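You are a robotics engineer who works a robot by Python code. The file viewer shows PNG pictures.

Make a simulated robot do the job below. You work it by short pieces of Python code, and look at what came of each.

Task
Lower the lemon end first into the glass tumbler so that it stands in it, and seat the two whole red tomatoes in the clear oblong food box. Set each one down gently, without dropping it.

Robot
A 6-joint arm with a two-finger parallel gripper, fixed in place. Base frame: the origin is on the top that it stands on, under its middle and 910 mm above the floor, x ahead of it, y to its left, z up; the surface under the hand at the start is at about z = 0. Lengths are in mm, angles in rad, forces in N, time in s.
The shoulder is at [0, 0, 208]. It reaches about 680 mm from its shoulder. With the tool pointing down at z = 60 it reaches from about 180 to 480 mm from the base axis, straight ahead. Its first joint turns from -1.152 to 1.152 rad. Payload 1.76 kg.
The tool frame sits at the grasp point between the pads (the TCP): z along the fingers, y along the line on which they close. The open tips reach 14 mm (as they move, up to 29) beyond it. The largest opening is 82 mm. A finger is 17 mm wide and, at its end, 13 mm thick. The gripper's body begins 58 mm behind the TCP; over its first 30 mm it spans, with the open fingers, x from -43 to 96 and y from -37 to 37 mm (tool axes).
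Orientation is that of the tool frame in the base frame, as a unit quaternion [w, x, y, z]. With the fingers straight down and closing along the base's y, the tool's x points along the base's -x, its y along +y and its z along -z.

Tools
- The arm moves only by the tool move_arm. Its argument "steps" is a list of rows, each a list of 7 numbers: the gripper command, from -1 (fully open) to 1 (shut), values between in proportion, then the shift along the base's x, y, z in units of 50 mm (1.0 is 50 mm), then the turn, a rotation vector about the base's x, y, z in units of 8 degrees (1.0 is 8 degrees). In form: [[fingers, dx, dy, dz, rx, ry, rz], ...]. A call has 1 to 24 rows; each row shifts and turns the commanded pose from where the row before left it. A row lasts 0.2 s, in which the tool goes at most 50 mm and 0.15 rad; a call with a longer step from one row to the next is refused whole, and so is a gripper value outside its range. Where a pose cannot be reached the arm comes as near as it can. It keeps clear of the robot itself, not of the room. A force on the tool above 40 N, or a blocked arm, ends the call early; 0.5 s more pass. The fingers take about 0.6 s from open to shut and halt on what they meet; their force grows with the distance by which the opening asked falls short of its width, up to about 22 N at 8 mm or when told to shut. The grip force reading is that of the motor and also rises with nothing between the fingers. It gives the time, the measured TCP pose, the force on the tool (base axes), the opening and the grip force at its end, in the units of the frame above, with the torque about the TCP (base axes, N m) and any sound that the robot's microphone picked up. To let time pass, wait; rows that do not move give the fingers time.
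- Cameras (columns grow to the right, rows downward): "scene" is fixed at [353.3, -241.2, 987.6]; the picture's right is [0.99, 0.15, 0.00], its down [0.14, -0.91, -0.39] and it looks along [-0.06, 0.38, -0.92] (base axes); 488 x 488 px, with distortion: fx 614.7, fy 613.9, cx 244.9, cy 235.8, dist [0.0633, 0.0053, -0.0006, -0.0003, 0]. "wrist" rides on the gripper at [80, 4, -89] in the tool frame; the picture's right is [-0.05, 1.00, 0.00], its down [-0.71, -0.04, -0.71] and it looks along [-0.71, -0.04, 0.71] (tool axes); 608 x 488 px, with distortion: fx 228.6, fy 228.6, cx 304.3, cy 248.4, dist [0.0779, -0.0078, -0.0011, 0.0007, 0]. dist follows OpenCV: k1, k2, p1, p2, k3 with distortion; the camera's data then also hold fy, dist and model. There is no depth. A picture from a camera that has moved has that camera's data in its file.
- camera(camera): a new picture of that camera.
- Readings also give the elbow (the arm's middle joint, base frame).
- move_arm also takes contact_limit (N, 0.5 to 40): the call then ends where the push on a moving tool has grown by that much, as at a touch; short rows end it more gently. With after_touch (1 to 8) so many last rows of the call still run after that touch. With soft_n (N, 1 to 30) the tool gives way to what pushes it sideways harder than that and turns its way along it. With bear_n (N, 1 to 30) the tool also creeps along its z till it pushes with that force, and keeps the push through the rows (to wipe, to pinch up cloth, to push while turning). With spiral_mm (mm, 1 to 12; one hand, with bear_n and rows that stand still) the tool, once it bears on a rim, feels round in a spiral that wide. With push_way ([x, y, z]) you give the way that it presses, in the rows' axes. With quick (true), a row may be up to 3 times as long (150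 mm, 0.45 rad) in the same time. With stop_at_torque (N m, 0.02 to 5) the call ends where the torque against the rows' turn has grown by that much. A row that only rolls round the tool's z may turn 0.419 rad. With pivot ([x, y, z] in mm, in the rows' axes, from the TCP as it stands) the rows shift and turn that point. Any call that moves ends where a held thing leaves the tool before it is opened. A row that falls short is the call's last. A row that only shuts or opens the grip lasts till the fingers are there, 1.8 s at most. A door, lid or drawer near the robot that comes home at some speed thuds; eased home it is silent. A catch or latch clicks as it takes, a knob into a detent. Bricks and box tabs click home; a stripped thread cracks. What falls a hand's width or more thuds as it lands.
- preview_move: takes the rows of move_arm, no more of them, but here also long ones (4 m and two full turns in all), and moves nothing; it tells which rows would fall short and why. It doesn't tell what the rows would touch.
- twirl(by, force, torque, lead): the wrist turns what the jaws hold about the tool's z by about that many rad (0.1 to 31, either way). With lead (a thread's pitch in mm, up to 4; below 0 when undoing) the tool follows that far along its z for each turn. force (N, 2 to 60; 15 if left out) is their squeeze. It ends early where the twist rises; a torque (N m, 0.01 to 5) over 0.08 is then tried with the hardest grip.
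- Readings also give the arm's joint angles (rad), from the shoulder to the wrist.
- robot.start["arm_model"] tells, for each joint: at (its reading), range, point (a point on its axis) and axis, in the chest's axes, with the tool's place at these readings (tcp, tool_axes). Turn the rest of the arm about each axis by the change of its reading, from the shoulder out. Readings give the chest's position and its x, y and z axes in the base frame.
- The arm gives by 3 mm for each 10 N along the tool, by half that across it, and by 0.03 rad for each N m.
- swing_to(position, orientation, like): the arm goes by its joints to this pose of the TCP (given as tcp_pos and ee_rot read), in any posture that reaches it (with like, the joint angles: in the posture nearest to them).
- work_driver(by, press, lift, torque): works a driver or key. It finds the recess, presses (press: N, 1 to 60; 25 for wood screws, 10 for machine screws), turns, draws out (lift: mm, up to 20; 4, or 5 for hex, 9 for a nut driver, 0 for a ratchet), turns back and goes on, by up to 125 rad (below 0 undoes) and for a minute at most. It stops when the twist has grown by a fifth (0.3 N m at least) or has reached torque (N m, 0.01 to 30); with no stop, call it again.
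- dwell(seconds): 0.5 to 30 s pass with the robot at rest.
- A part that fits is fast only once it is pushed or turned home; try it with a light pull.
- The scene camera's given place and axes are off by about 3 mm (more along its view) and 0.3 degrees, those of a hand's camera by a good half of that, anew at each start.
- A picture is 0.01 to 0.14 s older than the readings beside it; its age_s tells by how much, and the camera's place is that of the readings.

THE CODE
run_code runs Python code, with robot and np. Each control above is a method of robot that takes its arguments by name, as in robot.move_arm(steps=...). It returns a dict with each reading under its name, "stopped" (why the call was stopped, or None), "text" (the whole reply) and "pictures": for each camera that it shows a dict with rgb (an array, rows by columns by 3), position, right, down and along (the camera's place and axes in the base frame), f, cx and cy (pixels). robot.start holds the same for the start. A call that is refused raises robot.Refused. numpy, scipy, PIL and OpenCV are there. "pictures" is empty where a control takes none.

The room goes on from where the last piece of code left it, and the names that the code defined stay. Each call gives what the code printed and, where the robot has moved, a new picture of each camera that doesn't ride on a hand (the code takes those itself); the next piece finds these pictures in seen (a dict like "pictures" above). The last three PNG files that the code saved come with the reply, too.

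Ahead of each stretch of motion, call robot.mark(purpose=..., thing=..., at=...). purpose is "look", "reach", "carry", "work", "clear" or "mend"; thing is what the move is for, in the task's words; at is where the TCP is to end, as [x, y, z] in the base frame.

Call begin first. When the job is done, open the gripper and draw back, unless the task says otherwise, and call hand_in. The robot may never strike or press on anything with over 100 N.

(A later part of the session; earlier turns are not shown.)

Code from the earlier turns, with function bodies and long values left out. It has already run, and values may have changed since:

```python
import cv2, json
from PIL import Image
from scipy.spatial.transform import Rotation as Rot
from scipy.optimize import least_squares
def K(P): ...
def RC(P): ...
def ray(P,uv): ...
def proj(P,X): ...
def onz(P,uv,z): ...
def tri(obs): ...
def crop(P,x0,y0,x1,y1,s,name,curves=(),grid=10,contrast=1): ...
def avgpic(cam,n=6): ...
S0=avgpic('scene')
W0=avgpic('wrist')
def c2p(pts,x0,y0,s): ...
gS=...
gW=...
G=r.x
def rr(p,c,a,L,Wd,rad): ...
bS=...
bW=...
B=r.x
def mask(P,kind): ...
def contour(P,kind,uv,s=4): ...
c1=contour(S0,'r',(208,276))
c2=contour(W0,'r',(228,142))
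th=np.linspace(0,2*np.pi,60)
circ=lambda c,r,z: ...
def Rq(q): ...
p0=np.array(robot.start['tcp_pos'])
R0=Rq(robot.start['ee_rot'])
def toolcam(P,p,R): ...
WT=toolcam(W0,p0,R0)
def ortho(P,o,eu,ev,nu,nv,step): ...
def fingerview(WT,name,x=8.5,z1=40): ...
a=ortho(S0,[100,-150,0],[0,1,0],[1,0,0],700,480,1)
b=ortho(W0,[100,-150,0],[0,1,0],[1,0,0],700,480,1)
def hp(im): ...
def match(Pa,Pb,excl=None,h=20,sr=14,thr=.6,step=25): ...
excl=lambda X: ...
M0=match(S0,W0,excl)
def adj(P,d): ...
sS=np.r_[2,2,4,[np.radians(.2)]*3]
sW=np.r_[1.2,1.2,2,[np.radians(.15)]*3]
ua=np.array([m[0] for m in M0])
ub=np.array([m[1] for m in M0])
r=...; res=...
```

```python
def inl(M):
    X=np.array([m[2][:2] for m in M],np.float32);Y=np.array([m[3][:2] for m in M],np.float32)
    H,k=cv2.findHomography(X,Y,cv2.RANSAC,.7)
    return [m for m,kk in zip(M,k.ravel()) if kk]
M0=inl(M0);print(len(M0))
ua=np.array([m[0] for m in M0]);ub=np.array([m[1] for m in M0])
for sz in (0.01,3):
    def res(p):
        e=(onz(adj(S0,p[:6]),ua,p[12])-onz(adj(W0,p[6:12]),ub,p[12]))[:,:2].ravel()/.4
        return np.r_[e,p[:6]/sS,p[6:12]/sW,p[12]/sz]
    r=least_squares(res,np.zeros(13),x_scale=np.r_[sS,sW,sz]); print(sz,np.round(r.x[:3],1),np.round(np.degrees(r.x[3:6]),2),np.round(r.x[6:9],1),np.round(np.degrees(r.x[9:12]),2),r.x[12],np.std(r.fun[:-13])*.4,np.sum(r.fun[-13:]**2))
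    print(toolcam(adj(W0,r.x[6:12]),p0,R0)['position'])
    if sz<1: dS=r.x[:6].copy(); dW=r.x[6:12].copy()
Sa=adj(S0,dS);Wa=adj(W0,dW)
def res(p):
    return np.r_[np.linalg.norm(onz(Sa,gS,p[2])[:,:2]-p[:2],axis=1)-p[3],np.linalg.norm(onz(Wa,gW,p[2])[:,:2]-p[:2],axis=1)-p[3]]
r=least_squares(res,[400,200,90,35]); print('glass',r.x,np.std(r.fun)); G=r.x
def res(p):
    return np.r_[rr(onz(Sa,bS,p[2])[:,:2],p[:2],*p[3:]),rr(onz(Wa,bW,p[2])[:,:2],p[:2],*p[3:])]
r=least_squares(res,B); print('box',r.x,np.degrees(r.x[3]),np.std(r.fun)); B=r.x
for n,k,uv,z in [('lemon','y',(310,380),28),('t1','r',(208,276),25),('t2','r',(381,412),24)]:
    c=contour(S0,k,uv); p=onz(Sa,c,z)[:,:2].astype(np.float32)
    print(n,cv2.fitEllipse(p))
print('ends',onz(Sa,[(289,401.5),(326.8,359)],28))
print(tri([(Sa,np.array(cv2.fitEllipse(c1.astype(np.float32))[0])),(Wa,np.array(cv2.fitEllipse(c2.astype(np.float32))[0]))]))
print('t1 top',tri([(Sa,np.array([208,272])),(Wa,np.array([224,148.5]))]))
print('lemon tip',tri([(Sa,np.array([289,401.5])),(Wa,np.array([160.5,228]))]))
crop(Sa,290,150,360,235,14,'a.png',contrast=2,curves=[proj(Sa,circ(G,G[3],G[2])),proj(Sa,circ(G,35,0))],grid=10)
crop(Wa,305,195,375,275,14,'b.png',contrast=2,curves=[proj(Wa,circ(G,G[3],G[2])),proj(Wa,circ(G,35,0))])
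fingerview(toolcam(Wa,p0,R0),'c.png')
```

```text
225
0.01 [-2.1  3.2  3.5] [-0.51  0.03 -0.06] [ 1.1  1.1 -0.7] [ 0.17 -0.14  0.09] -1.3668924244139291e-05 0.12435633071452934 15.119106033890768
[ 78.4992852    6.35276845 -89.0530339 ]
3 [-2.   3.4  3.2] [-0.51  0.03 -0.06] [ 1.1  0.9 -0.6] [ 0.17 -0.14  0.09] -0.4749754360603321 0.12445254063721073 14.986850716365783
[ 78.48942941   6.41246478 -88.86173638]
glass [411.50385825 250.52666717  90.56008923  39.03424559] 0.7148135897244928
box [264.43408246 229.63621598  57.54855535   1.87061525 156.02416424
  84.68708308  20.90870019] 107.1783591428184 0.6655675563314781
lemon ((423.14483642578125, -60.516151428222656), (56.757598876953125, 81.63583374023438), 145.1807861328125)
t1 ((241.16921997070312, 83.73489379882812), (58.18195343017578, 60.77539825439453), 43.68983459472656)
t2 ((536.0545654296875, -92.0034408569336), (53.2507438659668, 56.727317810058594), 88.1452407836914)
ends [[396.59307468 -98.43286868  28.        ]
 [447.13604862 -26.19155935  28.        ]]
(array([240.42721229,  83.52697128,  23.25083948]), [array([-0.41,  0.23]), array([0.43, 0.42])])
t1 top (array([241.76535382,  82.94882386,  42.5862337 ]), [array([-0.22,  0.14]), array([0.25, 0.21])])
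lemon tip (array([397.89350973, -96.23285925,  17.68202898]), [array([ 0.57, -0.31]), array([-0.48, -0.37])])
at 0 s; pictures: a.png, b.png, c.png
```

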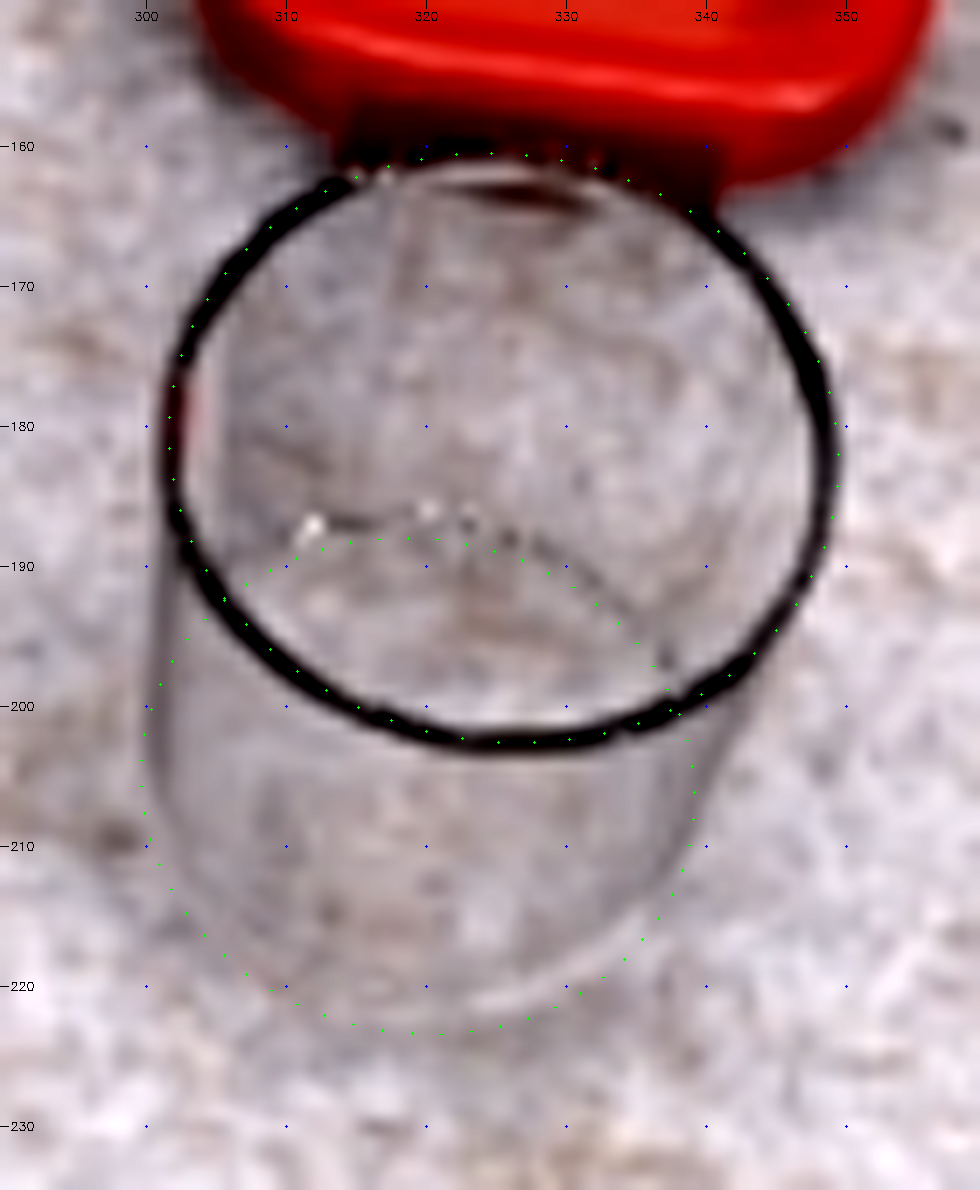

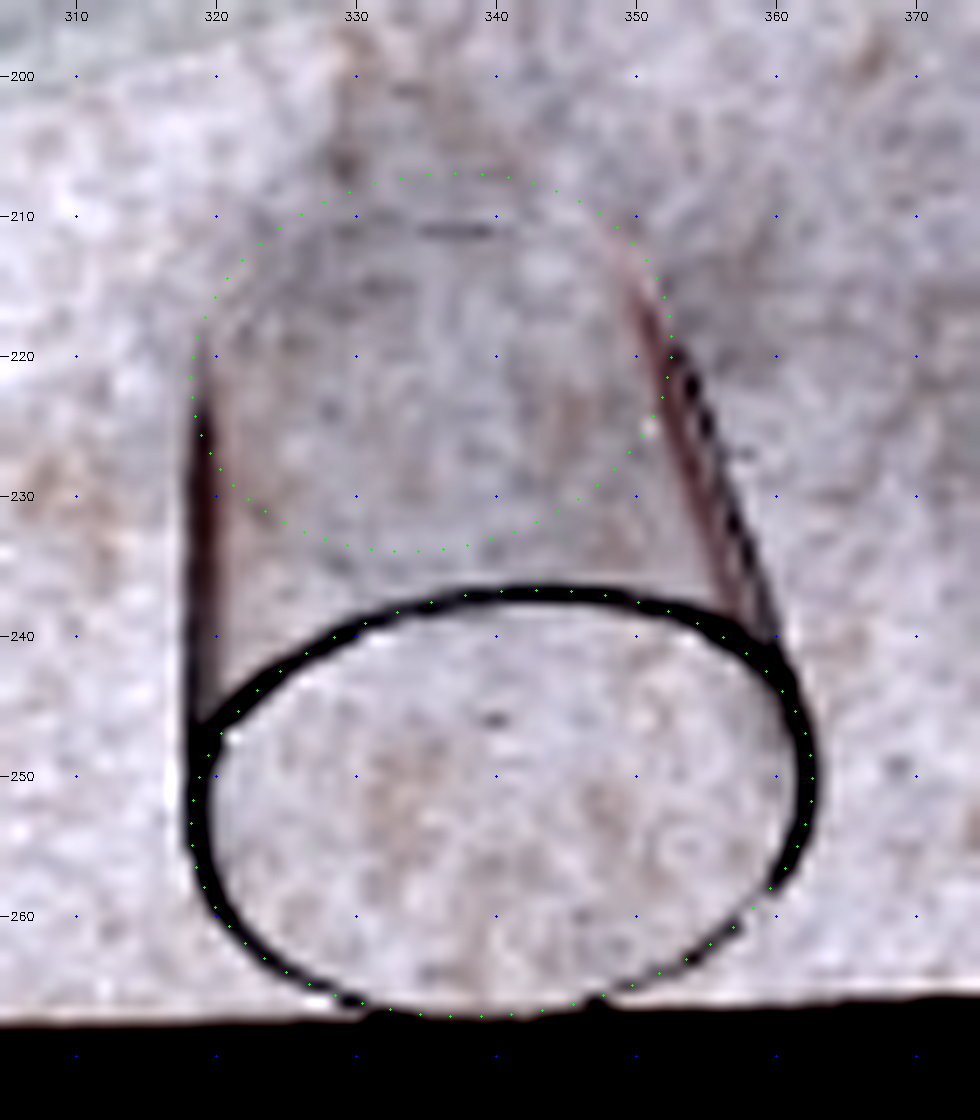

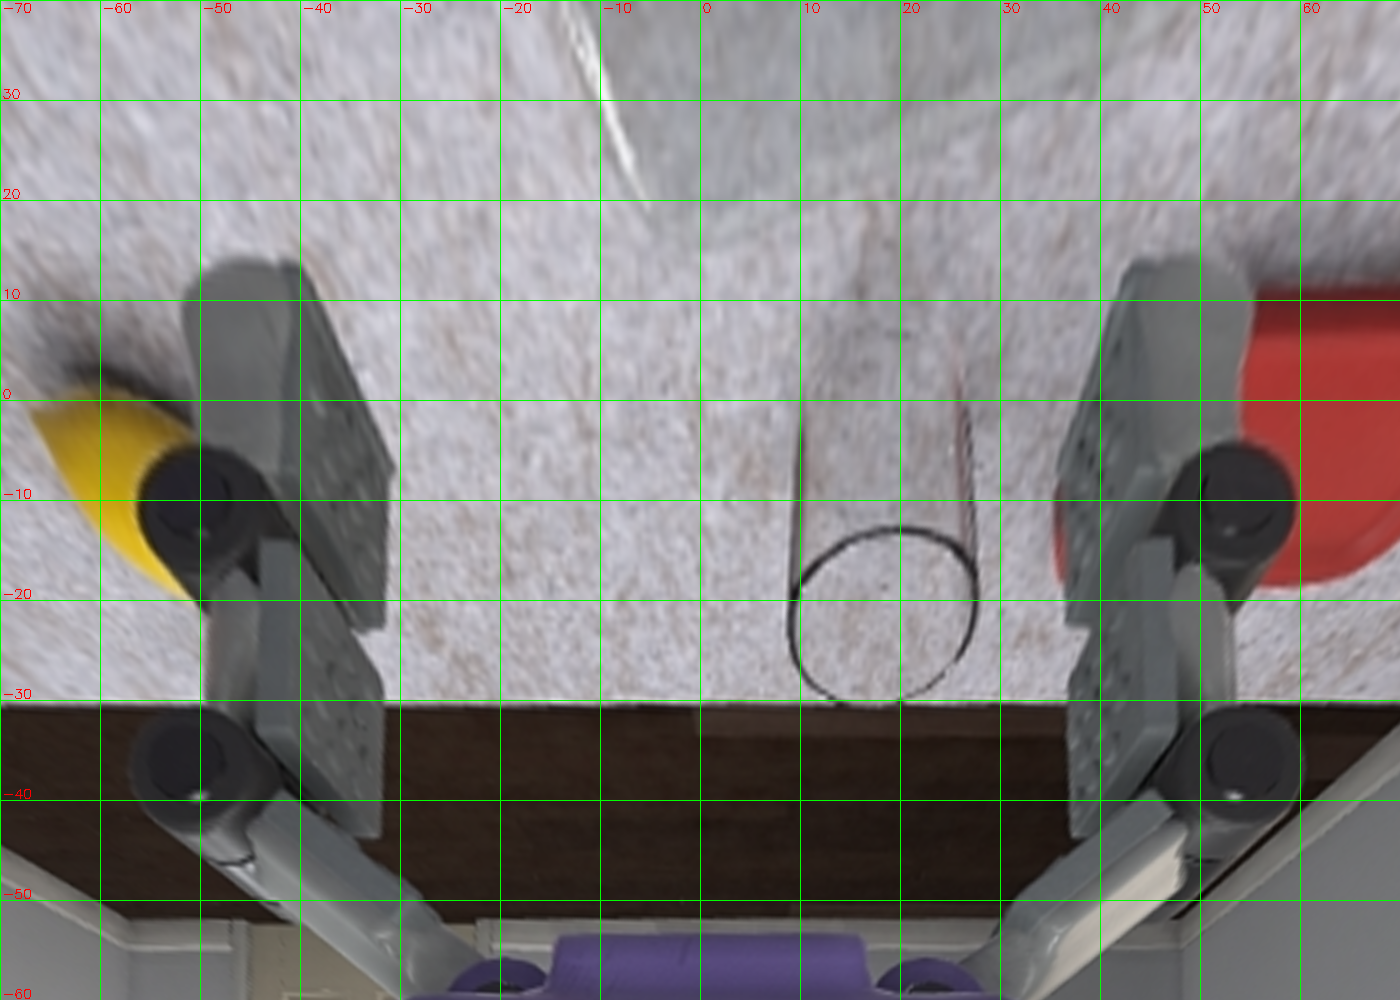

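```python
cl=contour(S0,'y',(310,380))
e0,e1=onz(Sa,[(289,401.5),(326.8,359)],28)[:,:2]
a=(e1-e0)/np.linalg.norm(e1-e0); n=np.array([-a[1],a[0]])
p=onz(Sa,cl,28)[:,:2]-e0; s=p@a; t=p@n
print(s.min(),s.max(),np.degrees(np.arctan2(a[1],a[0])))
for s0 in range(0,90,3):
    k=np.abs(s-s0)<.5
    if (k&(t>0)).any() and (k&(t<0)).any(): print(s0,round(t[k&(t>0)].mean(),1),round(t[k&(t<0)].mean(),1),round(t[k&(t>0)].mean()-t[k&(t<0)].mean(),1))
Image.fromarray(np.vstack([ortho(Sa,[-50,-600,0],[0,1,0],[1,0,0],800,650,1),ortho(Wa,[-50,-600,0],[0,1,0],[1,0,0],800,650,1)])).save('a.png')
ST=toolcam(Sa,p0,R0)
for uv in [(201,110),(199,93),(202,73),(205,91)]:
    d=ray(ST,uv)[0]
    print(uv,[np.round(ST['position']+d*(y-ST['position'][1])/d[1],1) for y in ((-18,-14) if uv[1]>92 else (14,18))])
crop(Sa,80,315,170,405,10,'b.png',curves=[proj(Sa,circ([143,-75],28,0)),proj(Sa,circ([143,-75],17,160))])
# kinematics
AM=robot.start['arm_model']; idx=[0,1,3,4,5,6]
q_at=np.array(AM['at'])[idx]; rng=np.array(AM['range'])[idx]; pts=np.array(AM['point'])[idx]+[0,0,208.4]; axs=np.array(AM['axis'])[idx]
def fk(q,full=False):
    R=np.eye(3);t=np.zeros(3);J=[]
    for i in range(6):
        J.append(R@pts[i]+t)
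        Ri=Rot.from_rotvec(axs[i]/np.linalg.norm(axs[i])*(q[i]-q_at[i])).as_matrix()
        t=t+R@(pts[i]-Ri@pts[i]);R=R@Ri
    p=R@(np.array(AM['tcp'])+[0,0,208.4])+t; Rt=R@np.array(AM['tool_axes']).T
    return (p,Rt,np.array(J)) if full else (p,Rt)
def ik(p,R,q0=None):
    q0=q_at if q0 is None else q0
    def f(q):
        pp,RR=fk(q); return np.r_[pp-p,200*Rot.from_matrix(RR@R.T).as_rotvec()]
    r=least_squares(f,np.clip(q0,rng[:,0]+1e-3,rng[:,1]-1e-3),bounds=(rng[:,0],rng[:,1])); return r.x,np.linalg.norm(r.fun)
def Rtool(az,pitch):
    # fingers point toward azimuth az, pitch below level (90=down, >90 past vertical); camera side is up/forward
    az,pitch=np.radians([az,pitch]); h=np.array([np.cos(az),np.sin(az),0]); z=np.cos(pitch)*h-np.sin(pitch)*np.array([0,0,1]); x=np.sin(pitch)*h+np.cos(pitch)*np.array([0,0,1])
    return np.c_[x,np.cross(z,x),z]
for pit in (20,25,30,35,40):
    R=Rtool(55,pit); c=np.r_[e0+a*21,24]; p=c-R@[6,0,27]
    q,e=ik(p,R); print(pit,np.round(q,2),round(e,2),np.round(fk(q,True)[2][2:5]).tolist())
```

```text
1.3463177987727488 87.56561231096485 55.02179119353938
3 2.6 -3.2 5.8
6 5.6 -6.5 12.1
9 8.9 -9.4 18.3
12 12.8 -13.7 26.4
15 16.3 -16.7 33.0
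18 19.6 -19.8 39.4
21 22.0 -22.0 44.0
24 23.6 -24.0 47.6
27 24.9 -24.7 49.6
30 25.8 -25.8 51.6
33 26.7 -26.6 53.3
36 27.4 -27.2 54.6
39 27.9 -27.8 55.7
42 28.0 -28.0 56.0
45 28.1 -28.3 56.4
48 28.3 -28.2 56.5
51 28.4 -28.2 56.6
54 28.2 -28.1 56.3
57 27.8 -27.8 55.6
60 27.4 -27.3 54.8
63 26.7 -26.6 53.3
66 25.6 -25.5 51.1
69 24.2 -24.4 48.6
72 22.6 -22.7 45.4
75 20.4 -20.3 40.7
78 17.8 -17.7 35.6
81 14.1 -14.1 28.1
84 9.2 -9.6 18.8
87 2.2 -2.1 4.3
(201, 110) [array([-43.5, -18. , -76.4]), array([-42.4, -14. , -70.5])]
(199, 93) [array([ -43.5,  -18. , -110. ]), array([ -42.3,  -14. , -104.4])]
(202, 73) [array([ -41.1,   14. , -105. ]), array([-40. ,  18. , -99.7])]
(205, 91) [array([-42.5,  14. , -70.7]), array([-41.5,  18. , -65.1])]
20 [ 0.85  1.35  1.1  -1.44  0.4   2.2 ] 0.0 [[151.0, -174.0, 235.0], [247.0, -284.0, 99.0], [288.0, -253.0, 94.0]]
25 [ 0.84  1.25  1.19 -1.35  0.44  2.17] 0.0 [[152.0, -168.0, 257.0], [250.0, -276.0, 121.0], [292.0, -248.0, 112.0]]
30 [ 0.81  1.17  1.27 -1.26  0.47  2.15] 0.0 [[153.0, -161.0, 276.0], [254.0, -267.0, 141.0], [297.0, -241.0, 129.0]]
35 [ 0.78  1.09  1.33 -1.17  0.5   2.14] 0.0 [[153.0, -152.0, 293.0], [260.0, -257.0, 161.0], [303.0, -233.0, 146.0]]
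40 [ 0.75  1.02  1.37 -1.08  0.54  2.13] 0.0 [[154.0, -142.0, 308.0], [266.0, -246.0, 179.0], [309.0, -223.0, 162.0]]
at 0 s; pictures: a.png, b.png
```

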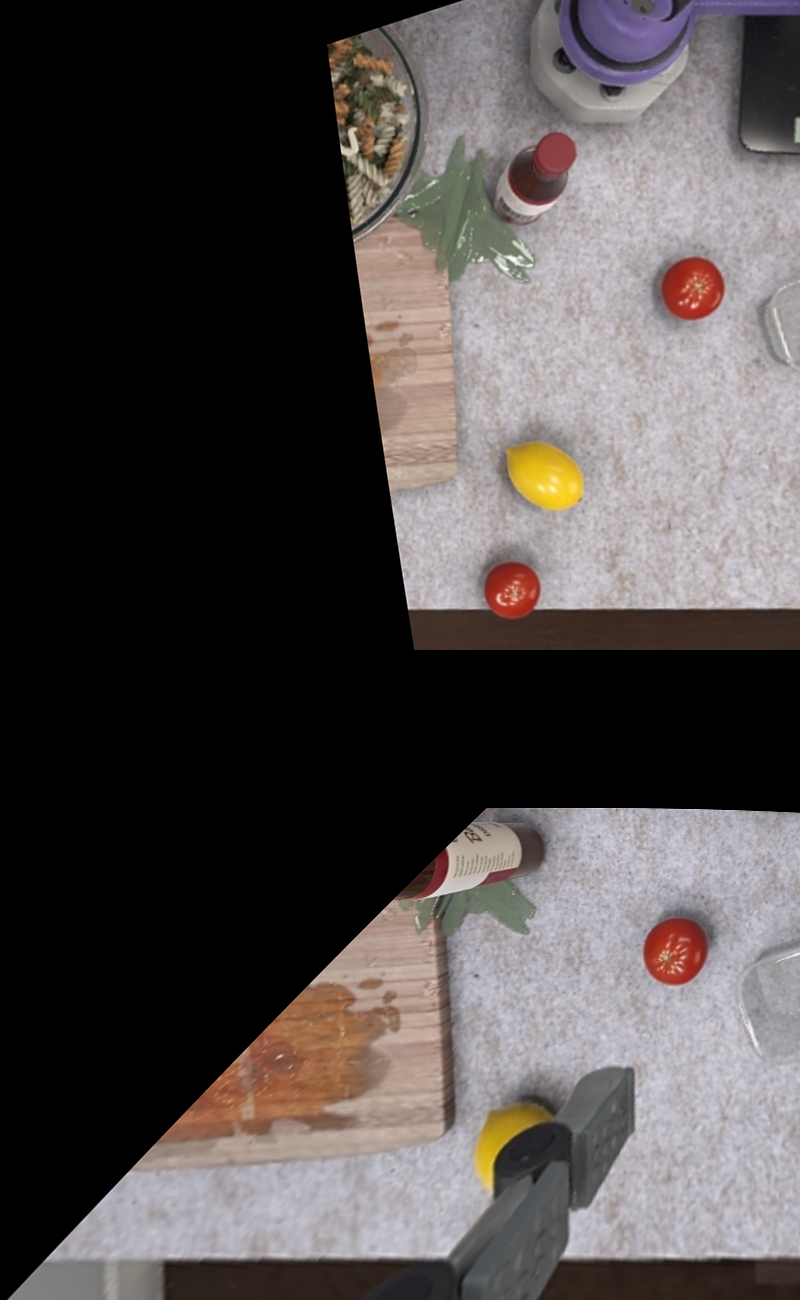

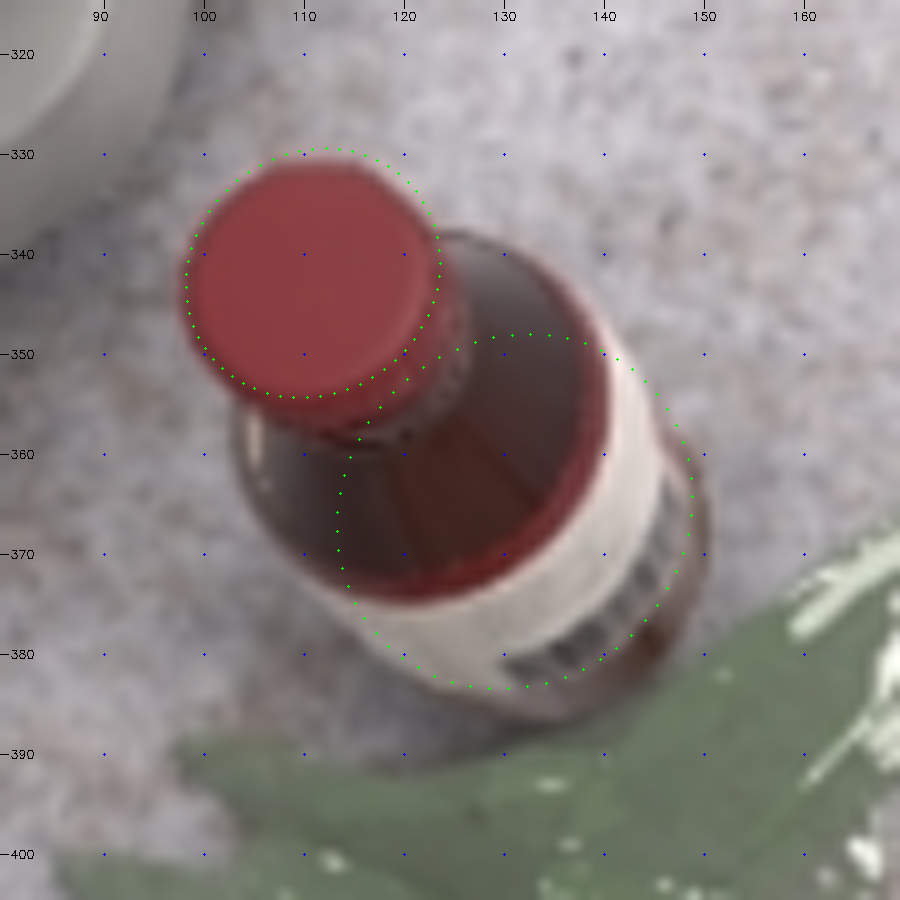

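```python
from scipy.spatial.transform import Slerp, RotationSpline
from scipy.interpolate import CubicSpline, PchipInterpolator
cur=dict(p=p0.copy(),R=R0.copy(),w=82.)
gcmd=lambda w: float(np.clip(1-2*w/82,-1,1))
def rows_from(poses,p=None,R=None):
    p=cur['p'] if p is None else p; R=cur['R'] if R is None else R; out=[]
    for pp,RR,w in poses:
        out.append([gcmd(w),*((pp-p)/50),*(np.degrees(Rot.from_matrix(RR@R.T).as_rotvec())/8)]); p,R=pp,RR
    return [[float(x) for x in r] for r in out]
def path(wps,n,ease=(True,True),ts=None):
    P=np.array([cur['p']]+[np.asarray(w[0],float) for w in wps]); Rs=Rot.from_matrix([cur['R']]+[w[1] for w in wps]); ws=[cur['w']]+[w[2] for w in wps]
    if ts is None:
        d=np.maximum(np.linalg.norm(np.diff(P,axis=0),axis=1)/35,(Rs[1:]*Rs[:-1].inv()).magnitude()/.15)+1e-6; ts=np.r_[0,np.cumsum(d)]/d.sum()
    v=np.ones(n); k=min(3,n//3)
    for i in range(k):
        if ease[0]: v[i]=(i+1)/(k+1)
        if ease[1]: v[-1-i]=(i+1)/(k+1)
    u=np.clip(np.cumsum(v)/v.sum(),0,1)
    return list(zip(PchipInterpolator(ts,P)(u),Slerp(ts,Rs)(u).as_matrix(),np.interp(u,ts,ws)))
qcur=q_at.copy()
def check(poses,every=2):
    rows=rows_from(poses); q=qcur.copy()
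    print('max step',max(np.linalg.norm(r[1:4]) for r in rows)*50,max(np.linalg.norm(r[4:]) for r in rows)*np.radians(8))
    for i,(p,R,w) in enumerate(poses):
        q,e=ik(p,R,q)
        if i%every==0 or i==len(poses)-1 or e>1: print(i,np.round(p),np.round(q,2),round(e,1),np.round(fk(q,True)[2][2:5]).astype(int).tolist(),'cam',np.round(p+R@[96,0,-80]))
def go(poses,**kw):
    global qcur,last
    r=robot.move_arm(steps=rows_from(poses),**kw); last=r
    cur['w']=poses[-1][2]
    if r['stopped']: cur['p']=np.array(r['tcp_pos']); cur['R']=Rq(r['ee_rot'])
    else: cur['p'],cur['R']=np.array(poses[-1][0]),np.array(poses[-1][1])
    qcur=np.array(r['joint angles'])[idx]
    print(r['text']); print('err',np.round(np.array(r['tcp_pos'])-poses[-1][0],1),np.round(np.degrees(Rot.from_matrix(Rq(r['ee_rot'])@poses[-1][1].T).as_rotvec()),2))
    return r
Rg=Rtool(55,29); cg=np.r_[e0+a*22,24]; pg=cg-Rg@[6,0,27]
pre=pg-np.r_[a,0]*38+[0,0,32]
def az_path(n):
    out=[];v=np.ones(n);v[:3]=[.25,.5,.75];v[-3:]=[.75,.5,.25];u=np.cumsum(v)/v.sum()
    ctrl=np.array([p0,[290,110,250],[360,-110,170],pre])
    for t in u:
        b=np.array([(1-t)**3,3*t*(1-t)**2,3*t*t*(1-t),t**3])
        out.append((b@ctrl,Slerp([0,1],Rot.from_matrix([R0,Rg]))(min(t,1)).as_matrix(),82-18*t))
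    return out
PA=az_path(24); check(PA); print(pg,pre)
print(robot.preview_move(steps=rows_from(PA))['text'])
print('board corner',tri([(Sa,np.array([303,438.5])),(Wa,np.array([142.5,236.5]))]))
```

```text
max step 24.33531173509833 0.11063023899531149
0 [196. 191. 282.] [-0.82  0.01  1.51  0.29  1.62  0.55] 0.0 [[18, 20, 439], [153, 163, 474], [197, 189, 477]] cam [100. 193. 363.]
2 [213. 174. 276.] [-0.81  0.15  1.37  1.34  1.66 -0.39] 0.0 [[40, 42, 433], [175, 184, 469], [220, 158, 469]] cam [121. 181. 360.]
3 [226. 159. 270.] [-0.7   0.19  1.33  1.47  1.71 -0.54] 4.4 [[52, 44, 430], [203, 170, 464], [240, 134, 464]] cam [137. 169. 357.]
4 [239. 142. 263.] [-0.58  0.22  1.31  1.47  1.77 -0.57] 10.6 [[63, 41, 428], [228, 148, 459], [260, 108, 460]] cam [153. 156. 353.]
5 [251. 125. 256.] [-0.46  0.26  1.3   1.47  1.84 -0.6 ] 16.0 [[75, 37, 425], [252, 123, 452], [280, 80, 453]] cam [170. 141. 349.]
6 [263. 106. 248.] [-0.33  0.3   1.28  1.47  1.9  -0.63] 20.4 [[88, 31, 421], [275, 96, 443], [297, 49, 443]] cam [186. 124. 345.]
7 [274.  87. 240.] [-0.22  0.36  1.26  1.47  1.95 -0.67] 23.9 [[101, 22, 416], [295, 65, 432], [312, 17, 432]] cam [202. 107. 339.]
8 [285.  67. 231.] [-0.11  0.41  1.23  1.47  2.01 -0.69] 26.4 [[114, 13, 409], [313, 34, 420], [324, -16, 419]] cam [217.  88. 334.]
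9 [295.  47. 221.] [-0.04  0.46  1.2   1.47  2.01 -0.68] 30.5 [[125, 5, 403], [325, 12, 409], [332, -39, 409]] cam [232.  68. 327.]
10 [305.  27. 211.] [ 0.03  0.52  1.16  1.47  2.01 -0.66] 37.1 [[136, -5, 396], [336, -11, 398], [339, -63, 398]] cam [247.  48. 320.]
11 [314.   8. 201.] [ 0.1   0.58  1.12  1.47  2.01 -0.63] 45.0 [[147, -15, 387], [345, -34, 387], [345, -86, 386]] cam [261.  28. 312.]
12 [323. -12. 190.] [ 0.16  0.65  1.06  1.47  2.01 -0.6 ] 53.5 [[157, -25, 377], [354, -57, 374], [351, -108, 373]] cam [275.   7. 304.]
13 [331. -30. 179.] [ 0.21  0.71  1.01  1.47  2.01 -0.56] 62.4 [[166, -36, 366], [361, -78, 361], [355, -130, 361]] cam [288. -14. 295.]
14 [338. -48. 167.] [ 0.26  0.78  0.94  1.47  2.01 -0.51] 71.4 [[174, -47, 354], [366, -99, 348], [358, -150, 347]] cam [300. -34. 285.]
15 [345. -65. 154.] [ 0.31  0.85  0.87  1.47  2.01 -0.45] 80.6 [[181, -57, 341], [371, -118, 335], [361, -168, 334]] cam [311. -54. 274.]
16 [351. -80. 142.] [ 0.34  0.93  0.79  1.47  2.01 -0.38] 89.7 [[187, -67, 327], [375, -134, 322], [363, -184, 321]] cam [321. -73. 263.]
17 [357. -94. 128.] [ 0.38  1.    0.71  1.47  2.01 -0.3 ] 98.7 [[193, -76, 312], [379, -149, 309], [365, -199, 308]] cam [331. -91. 250.]
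18 [ 361. -107.  115.] [ 0.4   1.08  0.61  1.47  2.01 -0.21] 107.6 [[198, -84, 295], [382, -162, 295], [367, -211, 295]] cam [ 339. -108.  238.]
19 [ 365. -117.  101.] [ 0.42  1.17  0.5   1.47  2.01 -0.1 ] 116.1 [[202, -90, 276], [384, -172, 282], [368, -221, 281]] cam [ 346. -123.  224.]
20 [ 369. -125.   86.] [0.43 1.26 0.37 1.47 2.01 0.02] 124.1 [[206, -95, 254], [387, -179, 267], [371, -227, 267]] cam [ 352. -137.  210.]
21 [ 371. -130.   75.] [0.43 1.36 0.23 1.47 2.01 0.13] 129.6 [[209, -97, 233], [389, -180, 255], [372, -229, 255]] cam [ 356. -145.  198.]
22 [ 372. -132.   68.] [0.43 1.45 0.08 1.47 2.01 0.22] 132.9 [[211, -96, 212], [390, -178, 244], [373, -227, 245]] cam [ 358. -150.  191.]
23 [ 372. -133.   64.] [0.43 1.48 0.03 1.47 2.01 0.26] 134.2 [[211, -96, 205], [389, -178, 240], [373, -227, 241]] cam [ 359. -152.  187.]
[ 393.99159522 -102.13357859   31.8421415 ] [ 372.20753098 -133.26964362   63.8421415 ]
would fall short: row 4, 5, 6, 7, 8, 9, 10, 11, 12, 13, 14, 15, 16, 17, 18, 19, 20, 21, 22, 23, 24 (row 4: joint 4 at its end (1 is at the shoulder); short by 9.0 mm and 0.052 rad; another posture of the arm reaches the last pose)
board corner (array([ 424.03958435, -146.31187404,   12.39647574]), [array([-0.12,  0.11]), array([0.12, 0.05])])
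at 0 s; pictures: scene
```

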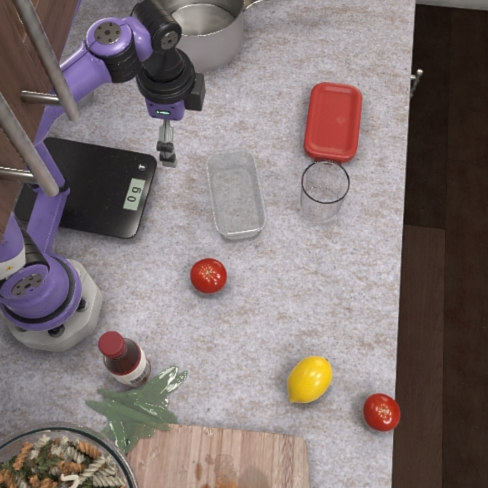

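```python
def prof(n,ease=(True,True)):
    v=np.ones(n); k=min(3,n//3)
    for i in range(k):
        if ease[0]: v[i]=(i+1)/(k+1)
        if ease[1]: v[-1-i]=(i+1)/(k+1)
    return np.clip(np.cumsum(v)/v.sum(),0,1)
pre=pg-np.r_[a,0]*36+[0,0,45]
qpre,e=ik(pre,Rg); print(qpre,e)
PA=[]
for t in prof(24):
    tt=np.array([t,t,t,t**1.5,t,t]); q=q_at+(qpre-q_at)*tt
    p,R=fk(q); PA.append((p,Rot.from_matrix(R).as_matrix(),82-18*t))
check(PA,1)
print(robot.preview_move(steps=rows_from(PA))['text'])
WTa=toolcam(Wa,p0,R0)
def camat(p,R,T=None):
    T=WTa if T is None else T
    Q=dict(T); Q['position']=p+R@T['position']
    for k in('right','down','along'): Q[k]=R@T[k]
    return Q
for i,(p,R,w) in enumerate(PA): print(i,np.round(proj(camat(p,R),[[423,-60,28],[411,250,90],[290,-250,15]])).tolist())
```

```text
[ 0.90820486  1.08442559  1.2378206  -1.40054801  0.55757486  2.2638799 ] 3.7211933632027494e-12
max step 29.52653719139611 0.13863074582912574
0 [199. 193. 281.] [-0.77  0.02  1.51 -0.    1.61  0.81] 0.0 [[20, 20, 438], [162, 157, 473], [198, 193, 475]] cam [103. 197. 360.]
1 [212. 191. 275.] [-0.73  0.04  1.5  -0.01  1.59  0.84] 0.0 [[26, 23, 438], [173, 155, 468], [211, 189, 469]] cam [116. 200. 354.]
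2 [232. 185. 266.] [-0.67  0.08  1.49 -0.03  1.55  0.9 ] 0.0 [[34, 27, 436], [189, 150, 461], [229, 183, 461]] cam [136. 203. 345.]
3 [257. 176. 254.] [-0.59  0.13  1.48 -0.06  1.5   0.97] 0.0 [[46, 31, 434], [211, 141, 451], [252, 172, 449]] cam [164. 205. 333.]
4 [281. 165. 242.] [-0.51  0.18  1.46 -0.1   1.45  1.04] 0.0 [[58, 32, 430], [232, 129, 440], [275, 159, 436]] cam [191. 202. 320.]
5 [303. 151. 228.] [-0.43  0.24  1.45 -0.14  1.4   1.11] 0.0 [[71, 32, 427], [252, 115, 428], [296, 142, 422]] cam [218. 197. 307.]
6 [324. 136. 215.] [-0.35  0.29  1.44 -0.19  1.35  1.18] 0.0 [[84, 30, 422], [271, 98, 416], [315, 124, 409]] cam [244. 189. 294.]
7 [343. 119. 201.] [-0.27  0.34  1.43 -0.24  1.3   1.25] 0.0 [[96, 26, 418], [289, 78, 404], [333, 103, 394]] cam [268. 178. 282.]
8 [360. 101. 187.] [-0.18  0.39  1.41 -0.3   1.25  1.32] 0.0 [[109, 20, 412], [304, 57, 391], [348, 80, 379]] cam [291. 164. 270.]
9 [374.  83. 172.] [-0.1   0.44  1.4  -0.36  1.19  1.39] 0.0 [[120, 13, 406], [317, 33, 377], [361, 56, 364]] cam [312. 149. 258.]
10 [387.  63. 158.] [-0.02  0.49  1.39 -0.43  1.14  1.46] 0.0 [[131, 3, 400], [327, 7, 363], [371, 30, 349]] cam [331. 131. 247.]
11 [396.  44. 144.] [ 0.06  0.54  1.37 -0.5   1.09  1.53] 0.0 [[140, -8, 393], [335, -20, 349], [379, 2, 333]] cam [347. 112. 237.]
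12 [404.  25. 131.] [ 0.14  0.6   1.36 -0.57  1.04  1.6 ] 0.0 [[148, -21, 385], [339, -48, 334], [383, -26, 317]] cam [361.  92. 227.]
13 [409.   6. 118.] [ 0.22  0.65  1.35 -0.64  0.99  1.67] 0.0 [[155, -35, 377], [341, -76, 318], [384, -54, 301]] cam [373.  70. 219.]
14 [412. -13. 107.] [ 0.3   0.7   1.33 -0.72  0.94  1.74] 0.0 [[160, -50, 369], [339, -105, 303], [383, -83, 285]] cam [382.  47. 212.]
15 [413. -31.  96.] [ 0.38  0.75  1.32 -0.8   0.89  1.81] 0.0 [[163, -65, 360], [335, -135, 287], [378, -112, 269]] cam [389.  23. 206.]
16 [411. -48.  88.] [ 0.46  0.8   1.31 -0.89  0.84  1.88] 0.0 [[164, -82, 351], [327, -163, 270], [370, -140, 254]] cam [392.  -2. 202.]
17 [408. -64.  81.] [ 0.54  0.85  1.3  -0.98  0.79  1.95] 0.0 [[162, -98, 341], [316, -191, 254], [359, -167, 238]] cam [393. -27. 199.]
18 [404. -80.  76.] [ 0.62  0.9   1.28 -1.07  0.74  2.02] 0.0 [[159, -115, 331], [302, -218, 237], [345, -193, 223]] cam [391. -54. 197.]
19 [397. -95.  73.] [ 0.71  0.96  1.27 -1.16  0.68  2.09] 0.0 [[154, -131, 321], [285, -243, 220], [328, -218, 207]] cam [387. -81. 197.]
20 [ 389. -110.   73.] [ 0.79  1.01  1.26 -1.25  0.63  2.16] 0.0 [[147, -147, 311], [266, -266, 203], [309, -241, 193]] cam [ 378. -108.  197.]
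21 [ 382. -121.   74.] [ 0.85  1.05  1.25 -1.33  0.6   2.21] 0.0 [[140, -159, 302], [249, -282, 190], [293, -256, 182]] cam [ 370. -129.  198.]
22 [ 376. -128.   76.] [ 0.89  1.07  1.24 -1.38  0.57  2.25] 0.0 [[135, -166, 297], [238, -292, 181], [282, -266, 175]] cam [ 364. -144.  199.]
23 [ 373. -132.   77.] [ 0.91  1.08  1.24 -1.4   0.56  2.26] 0.0 [[132, -170, 294], [232, -297, 177], [276, -271, 171]] cam [ 360. -151.  200.]
every row is in reach
0 [[187.0, 241.0], [345.0, 250.0], [29.0, 182.0]]
1 [[194.0, 244.0], [355.0, 243.0], [40.0, 193.0]]
2 [[205.0, 246.0], [370.0, 232.0], [54.0, 207.0]]
3 [[216.0, 248.0], [389.0, 214.0], [69.0, 223.0]]
4 [[226.0, 250.0], [409.0, 192.0], [82.0, 237.0]]
5 [[235.0, 252.0], [430.0, 163.0], [93.0, 250.0]]
6 [[243.0, 253.0], [453.0, 125.0], [102.0, 264.0]]
7 [[249.0, 255.0], [480.0, 71.0], [110.0, 278.0]]
8 [[256.0, 256.0], [513.0, -9.0], [117.0, 292.0]]
9 [[262.0, 258.0], [554.0, -132.0], [125.0, 307.0]]
10 [[268.0, 259.0], [595.0, -316.0], [132.0, 324.0]]
11 [[274.0, 260.0], [563.0, -422.0], [139.0, 341.0]]
12 [[281.0, 259.0], [-0.0, 1406.0], [147.0, 360.0]]
13 [[287.0, 257.0], [-2802.0, 20546.0], [156.0, 380.0]]
14 [[293.0, 252.0], [-5258.0, 114975.0], [166.0, 401.0]]
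15 [[299.0, 243.0], [10852.0, 210877.0], [178.0, 423.0]]
16 [[304.0, 231.0], [15391.0, 105416.0], [191.0, 446.0]]
17 [[307.0, 215.0], [5361.0, 21969.0], [206.0, 468.0]]
18 [[308.0, 197.0], [1058.0, 2597.0], [225.0, 489.0]]
19 [[307.0, 179.0], [115.0, -231.0], [246.0, 506.0]]
20 [[305.0, 164.0], [-10.0, -405.0], [270.0, 516.0]]
21 [[302.0, 156.0], [7.0, -297.0], [290.0, 518.0]]
22 [[301.0, 154.0], [29.0, -220.0], [304.0, 515.0]]
23 [[300.0, 153.0], [41.0, -184.0], [310.0, 512.0]]
at 0 s; pictures: scene
```

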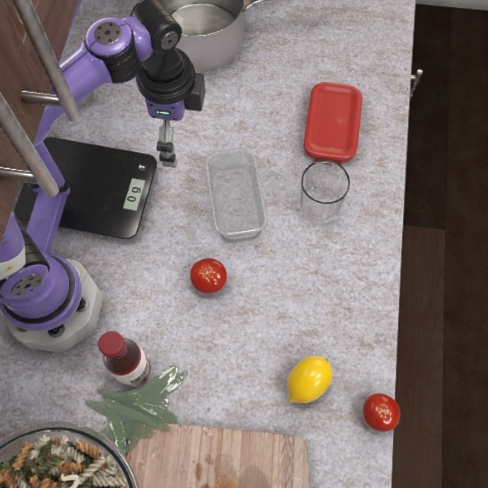

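```python
def PAt(t):
    tt=np.array([t,t,t,t**1.5,t,t]); p,R=fk(q_at+(qpre-q_at)*tt)
    bump=np.interp(t,[0,.3,.5,.65,.8,.9,1],[0,0,18,36,42,28,0])
    return (p+[0,0,bump],Rot.from_matrix(R).as_matrix(),82. if t<.3 else 66.)
robot.mark(purpose='reach',thing='lemon',at=[float(x) for x in pg])
r=go([PAt(t) for t in prof(7)*.26])
views=[]
def snap(n=4):
    Wn=avgpic('wrist',n); Wn['tcp']=np.array(last['tcp_pos']); Wn['R']=Rq(last['ee_rot']); views.append(Wn)
    Image.fromarray(Wn['rgb']).resize((1216,976),Image.LANCZOS).save('w.png'); return Wn
W1=snap(); print(toolcam(W1,W1['tcp'],W1['R'])['position'])
```

```text
time_s: 1.8
tcp_pos: [323.4, 134.8, 215.0]
ee_rot: [0.011, 0.315, 0.948, 0.038]
contact_force: [0.9, 0.0, 0.0]
moment: [-0.02, -0.01, 0.01]
grip_width: 81.5
gripper_force: 0.0
joint angles: [-0.342, 0.284, 0.0, 1.44, -0.209, 1.347, 1.189]
elbow: [84.5, 26.8, 417.8]
joints allow a turn about the tool's z of: [1.745, -4.189]
chest position: [-0.8, 0.7, 208.4]
chest axes: [[1.0, 0.0, 0.0], [0.0, 1.0, 0.0], [0.0, 0.0, 1.0]]
err [-0.1 -1.7 -0.3] [0.28 0.12 0.03]
[ 79.83236918   7.21376557 -87.95910651]
at 2 s; pictures: scene, w.png
```

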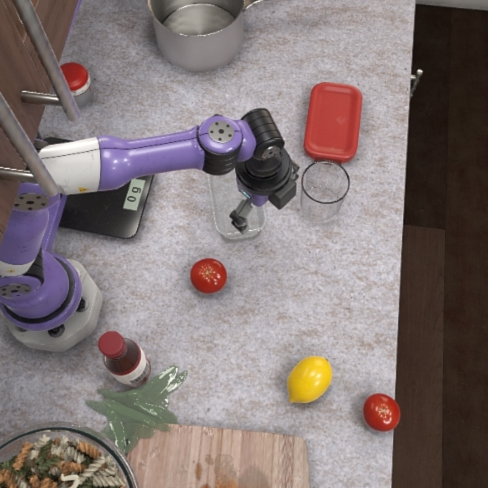

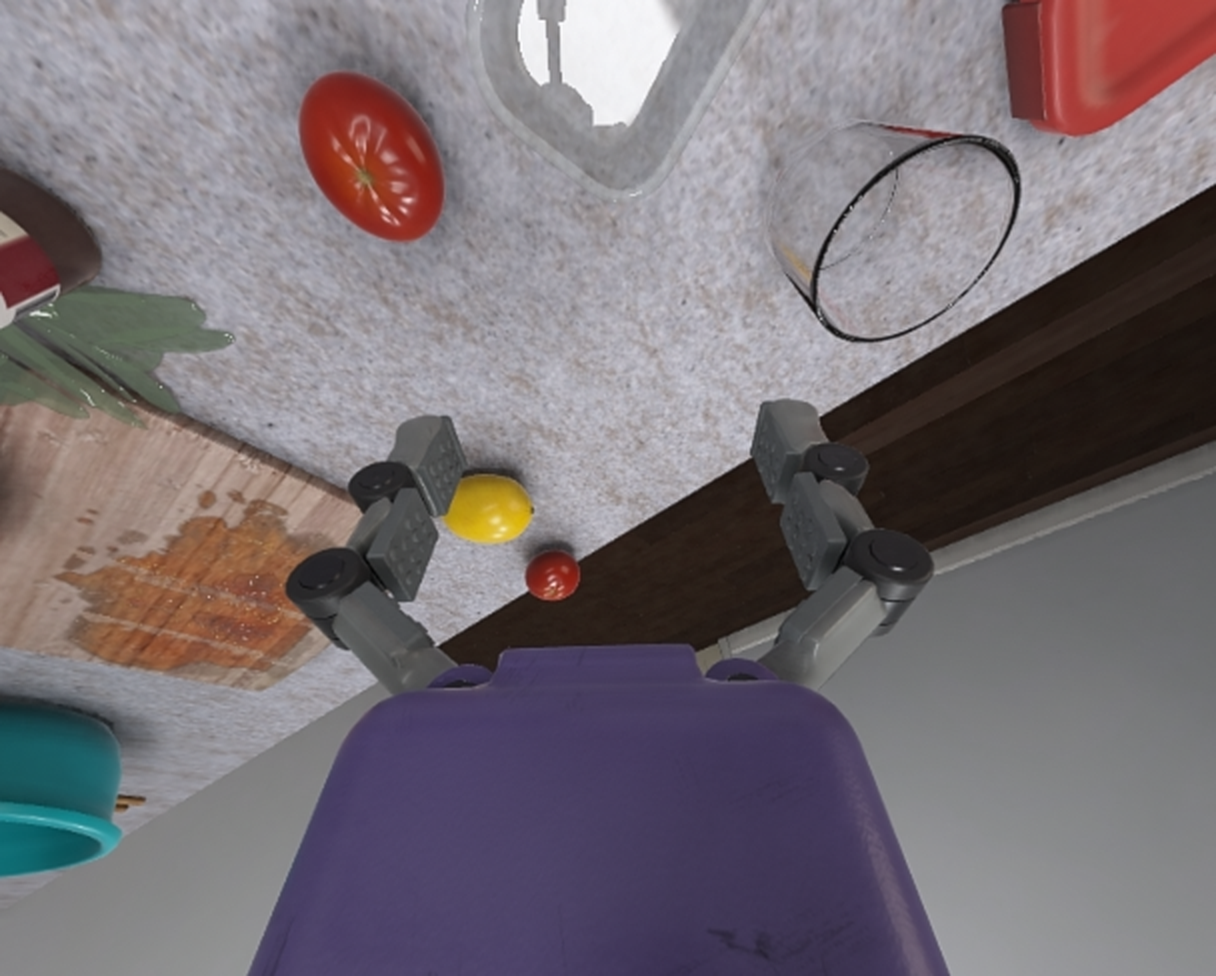

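```python
print(toolcam(W1,cur['p'],cur['R'])['position'],RC(toolcam(W1,cur['p'],cur['R'])),RC(toolcam(W1,W1['tcp'],W1['R'])))
M1=inl(match(S0,W1,excl)); print(len(M1))
W0['tcp']=p0;W0['R']=R0
pairs=[(W0,M0),(W1,M1)]
# finger features (pixels) : knuckle outer extremes and tips, read from the side-plane view
fpx=proj(WTa,[[8.5,-56.2,-11],[8.5,59.5,-10.5],[8.5,-45.5,14.2],[8.5,48.5,14.4]])
def BA(pairs,sv=(.5,np.radians(.1))):
    n=len(pairs); sV=np.r_[[sv[0]]*3,[sv[1]]*3]
    U=[(np.array([m[0] for m in M]),np.array([m[1] for m in M])) for _,M in pairs]
    def res(p):
        e=[(onz(adj(S0,p[:6]),u[0],0)-onz(adj(Wv,p[6:12]+p[12+6*i:18+6*i]),u[1],0))[:,:2].ravel()/.4 for i,((Wv,_),u) in enumerate(zip(pairs,U))]
        T=adj(WT,p[6:12]+p[12:18]); d=ray(T,fpx); X=T['position']+d*((8.5-T['position'][0])/d[:,0])[:,None]
        return np.r_[np.concatenate(e),X[:2,1].mean()/.5,(X[2:,2].mean()-14)/1,p[:6]/sS,p[6:12]/sW,p[12:]/np.tile(sV,n)]
    r=least_squares(res,np.zeros(12+6*n),x_scale=np.r_[sS,sW,np.tile(sV,n)])
    for x in r.x.reshape(-1,6): print(np.round(x[:3],1),np.round(np.degrees(x[3:]),2))
    print('rms',np.std(r.fun[:-14-6*n])*.4,r.fun[-14-6*n:-12-6*n])
    return r.x[:6],r.x[6:12],[adj(Wv,r.x[6:12]+r.x[12+6*i:18+6*i]) for i,(Wv,_) in enumerate(pairs)]
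dS,dW,Ws=BA(pairs); Sa=adj(S0,dS)
def rimfit(P,G,z=None):
    z=G[2] if z is None else z
    from scipy.ndimage import map_coordinates
    g=cv2.cvtColor(P['rgb'],cv2.COLOR_RGB2GRAY).astype(float); out=[];wd=[]
    rs=np.arange(-6,6.01,.2)+G[3]
    for t in np.linspace(0,2*np.pi,72,endpoint=False):
        X=np.c_[G[0]+rs*np.cos(t),G[1]+rs*np.sin(t),np.full_like(rs,z)]; uv=proj(P,X)
        v=map_coordinates(g,[uv[:,1],uv[:,0]],order=3); bg=min(v[:5].mean(),v[-5:].mean())
        if bg<120 or v.min()>bg-45: continue
        wgt=np.clip(bg-v-.3*(bg-v.min()),0,None); r0=(wgt*rs).sum()/wgt.sum()
        out.append(proj(P,[G[0]+r0*np.cos(t),G[1]+r0*np.sin(t),z])[0]); wd.append((v<(bg+v.min())/2).sum()*.2)
    return np.array(out),np.median(wd)
cams=[Sa]+Ws; rims=[rimfit(P,G) for P in cams]
r=least_squares(lambda p:np.concatenate([np.linalg.norm(onz(P,u[0],p[2])[:,:2]-p[:2],axis=1)-p[3] for P,u in zip(cams,rims)]),G); G=r.x; print(G,np.std(r.fun))
for P,u in zip(cams,rims):
    r=least_squares(lambda p:np.linalg.norm(onz(P,u[0],G[2])[:,:2]-p[:2],axis=1)-p[2],G[[0,1,3]]); print(len(u[0]),u[1],r.x,np.std(r.fun))
crop(Ws[1],375,50,520,180,9,'a.png',contrast=1.7,curves=[proj(Ws[1],circ(G,G[3],G[2])),proj(Ws[1],circ(G,34,0))])
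crop(Ws[1],210,225,300,310,12,'b.png')
```

```text
[ 78.49741359   5.57095833 -88.18007395] [[-0.05408206  0.99852327 -0.00335065]
 [-0.70845562 -0.04067386 -0.70468394]
 [-0.70377439 -0.03558448  0.7095203 ]] [[-5.41862378e-02  9.98522863e-01 -8.68652538e-04]
 [-7.05185005e-01 -3.88216361e-02 -7.08060851e-01]
 [-7.07043079e-01 -3.76018511e-02  7.06158548e-01]]
105
[-1.9  4.4  3.8] [-0.51  0.02 -0.02]
[-0.6  1.2  0. ] [ 0.12 -0.15  0.09]
[ 0.2  0.2 -0. ] [ 0.05 -0.03  0.03]
[-0.3  0.   0. ] [ 0.   -0.04  0.01]
rms 0.12109765310419568 [ 0.61463564 -0.33544132]
[411.41505904 249.20119905  90.63841283  38.76150986] 0.570116603159295
57 2.8000000000000003 [411.30071852 248.36093733  38.4801619 ] 0.3054145232728287
54 3.1 [411.54414148 249.42460204  38.72813426] 0.4923007776510322
68 2.2 [411.43307903 249.44134832  38.87848138] 0.5354472291471564
at 2 s; pictures: a.png, b.png
```

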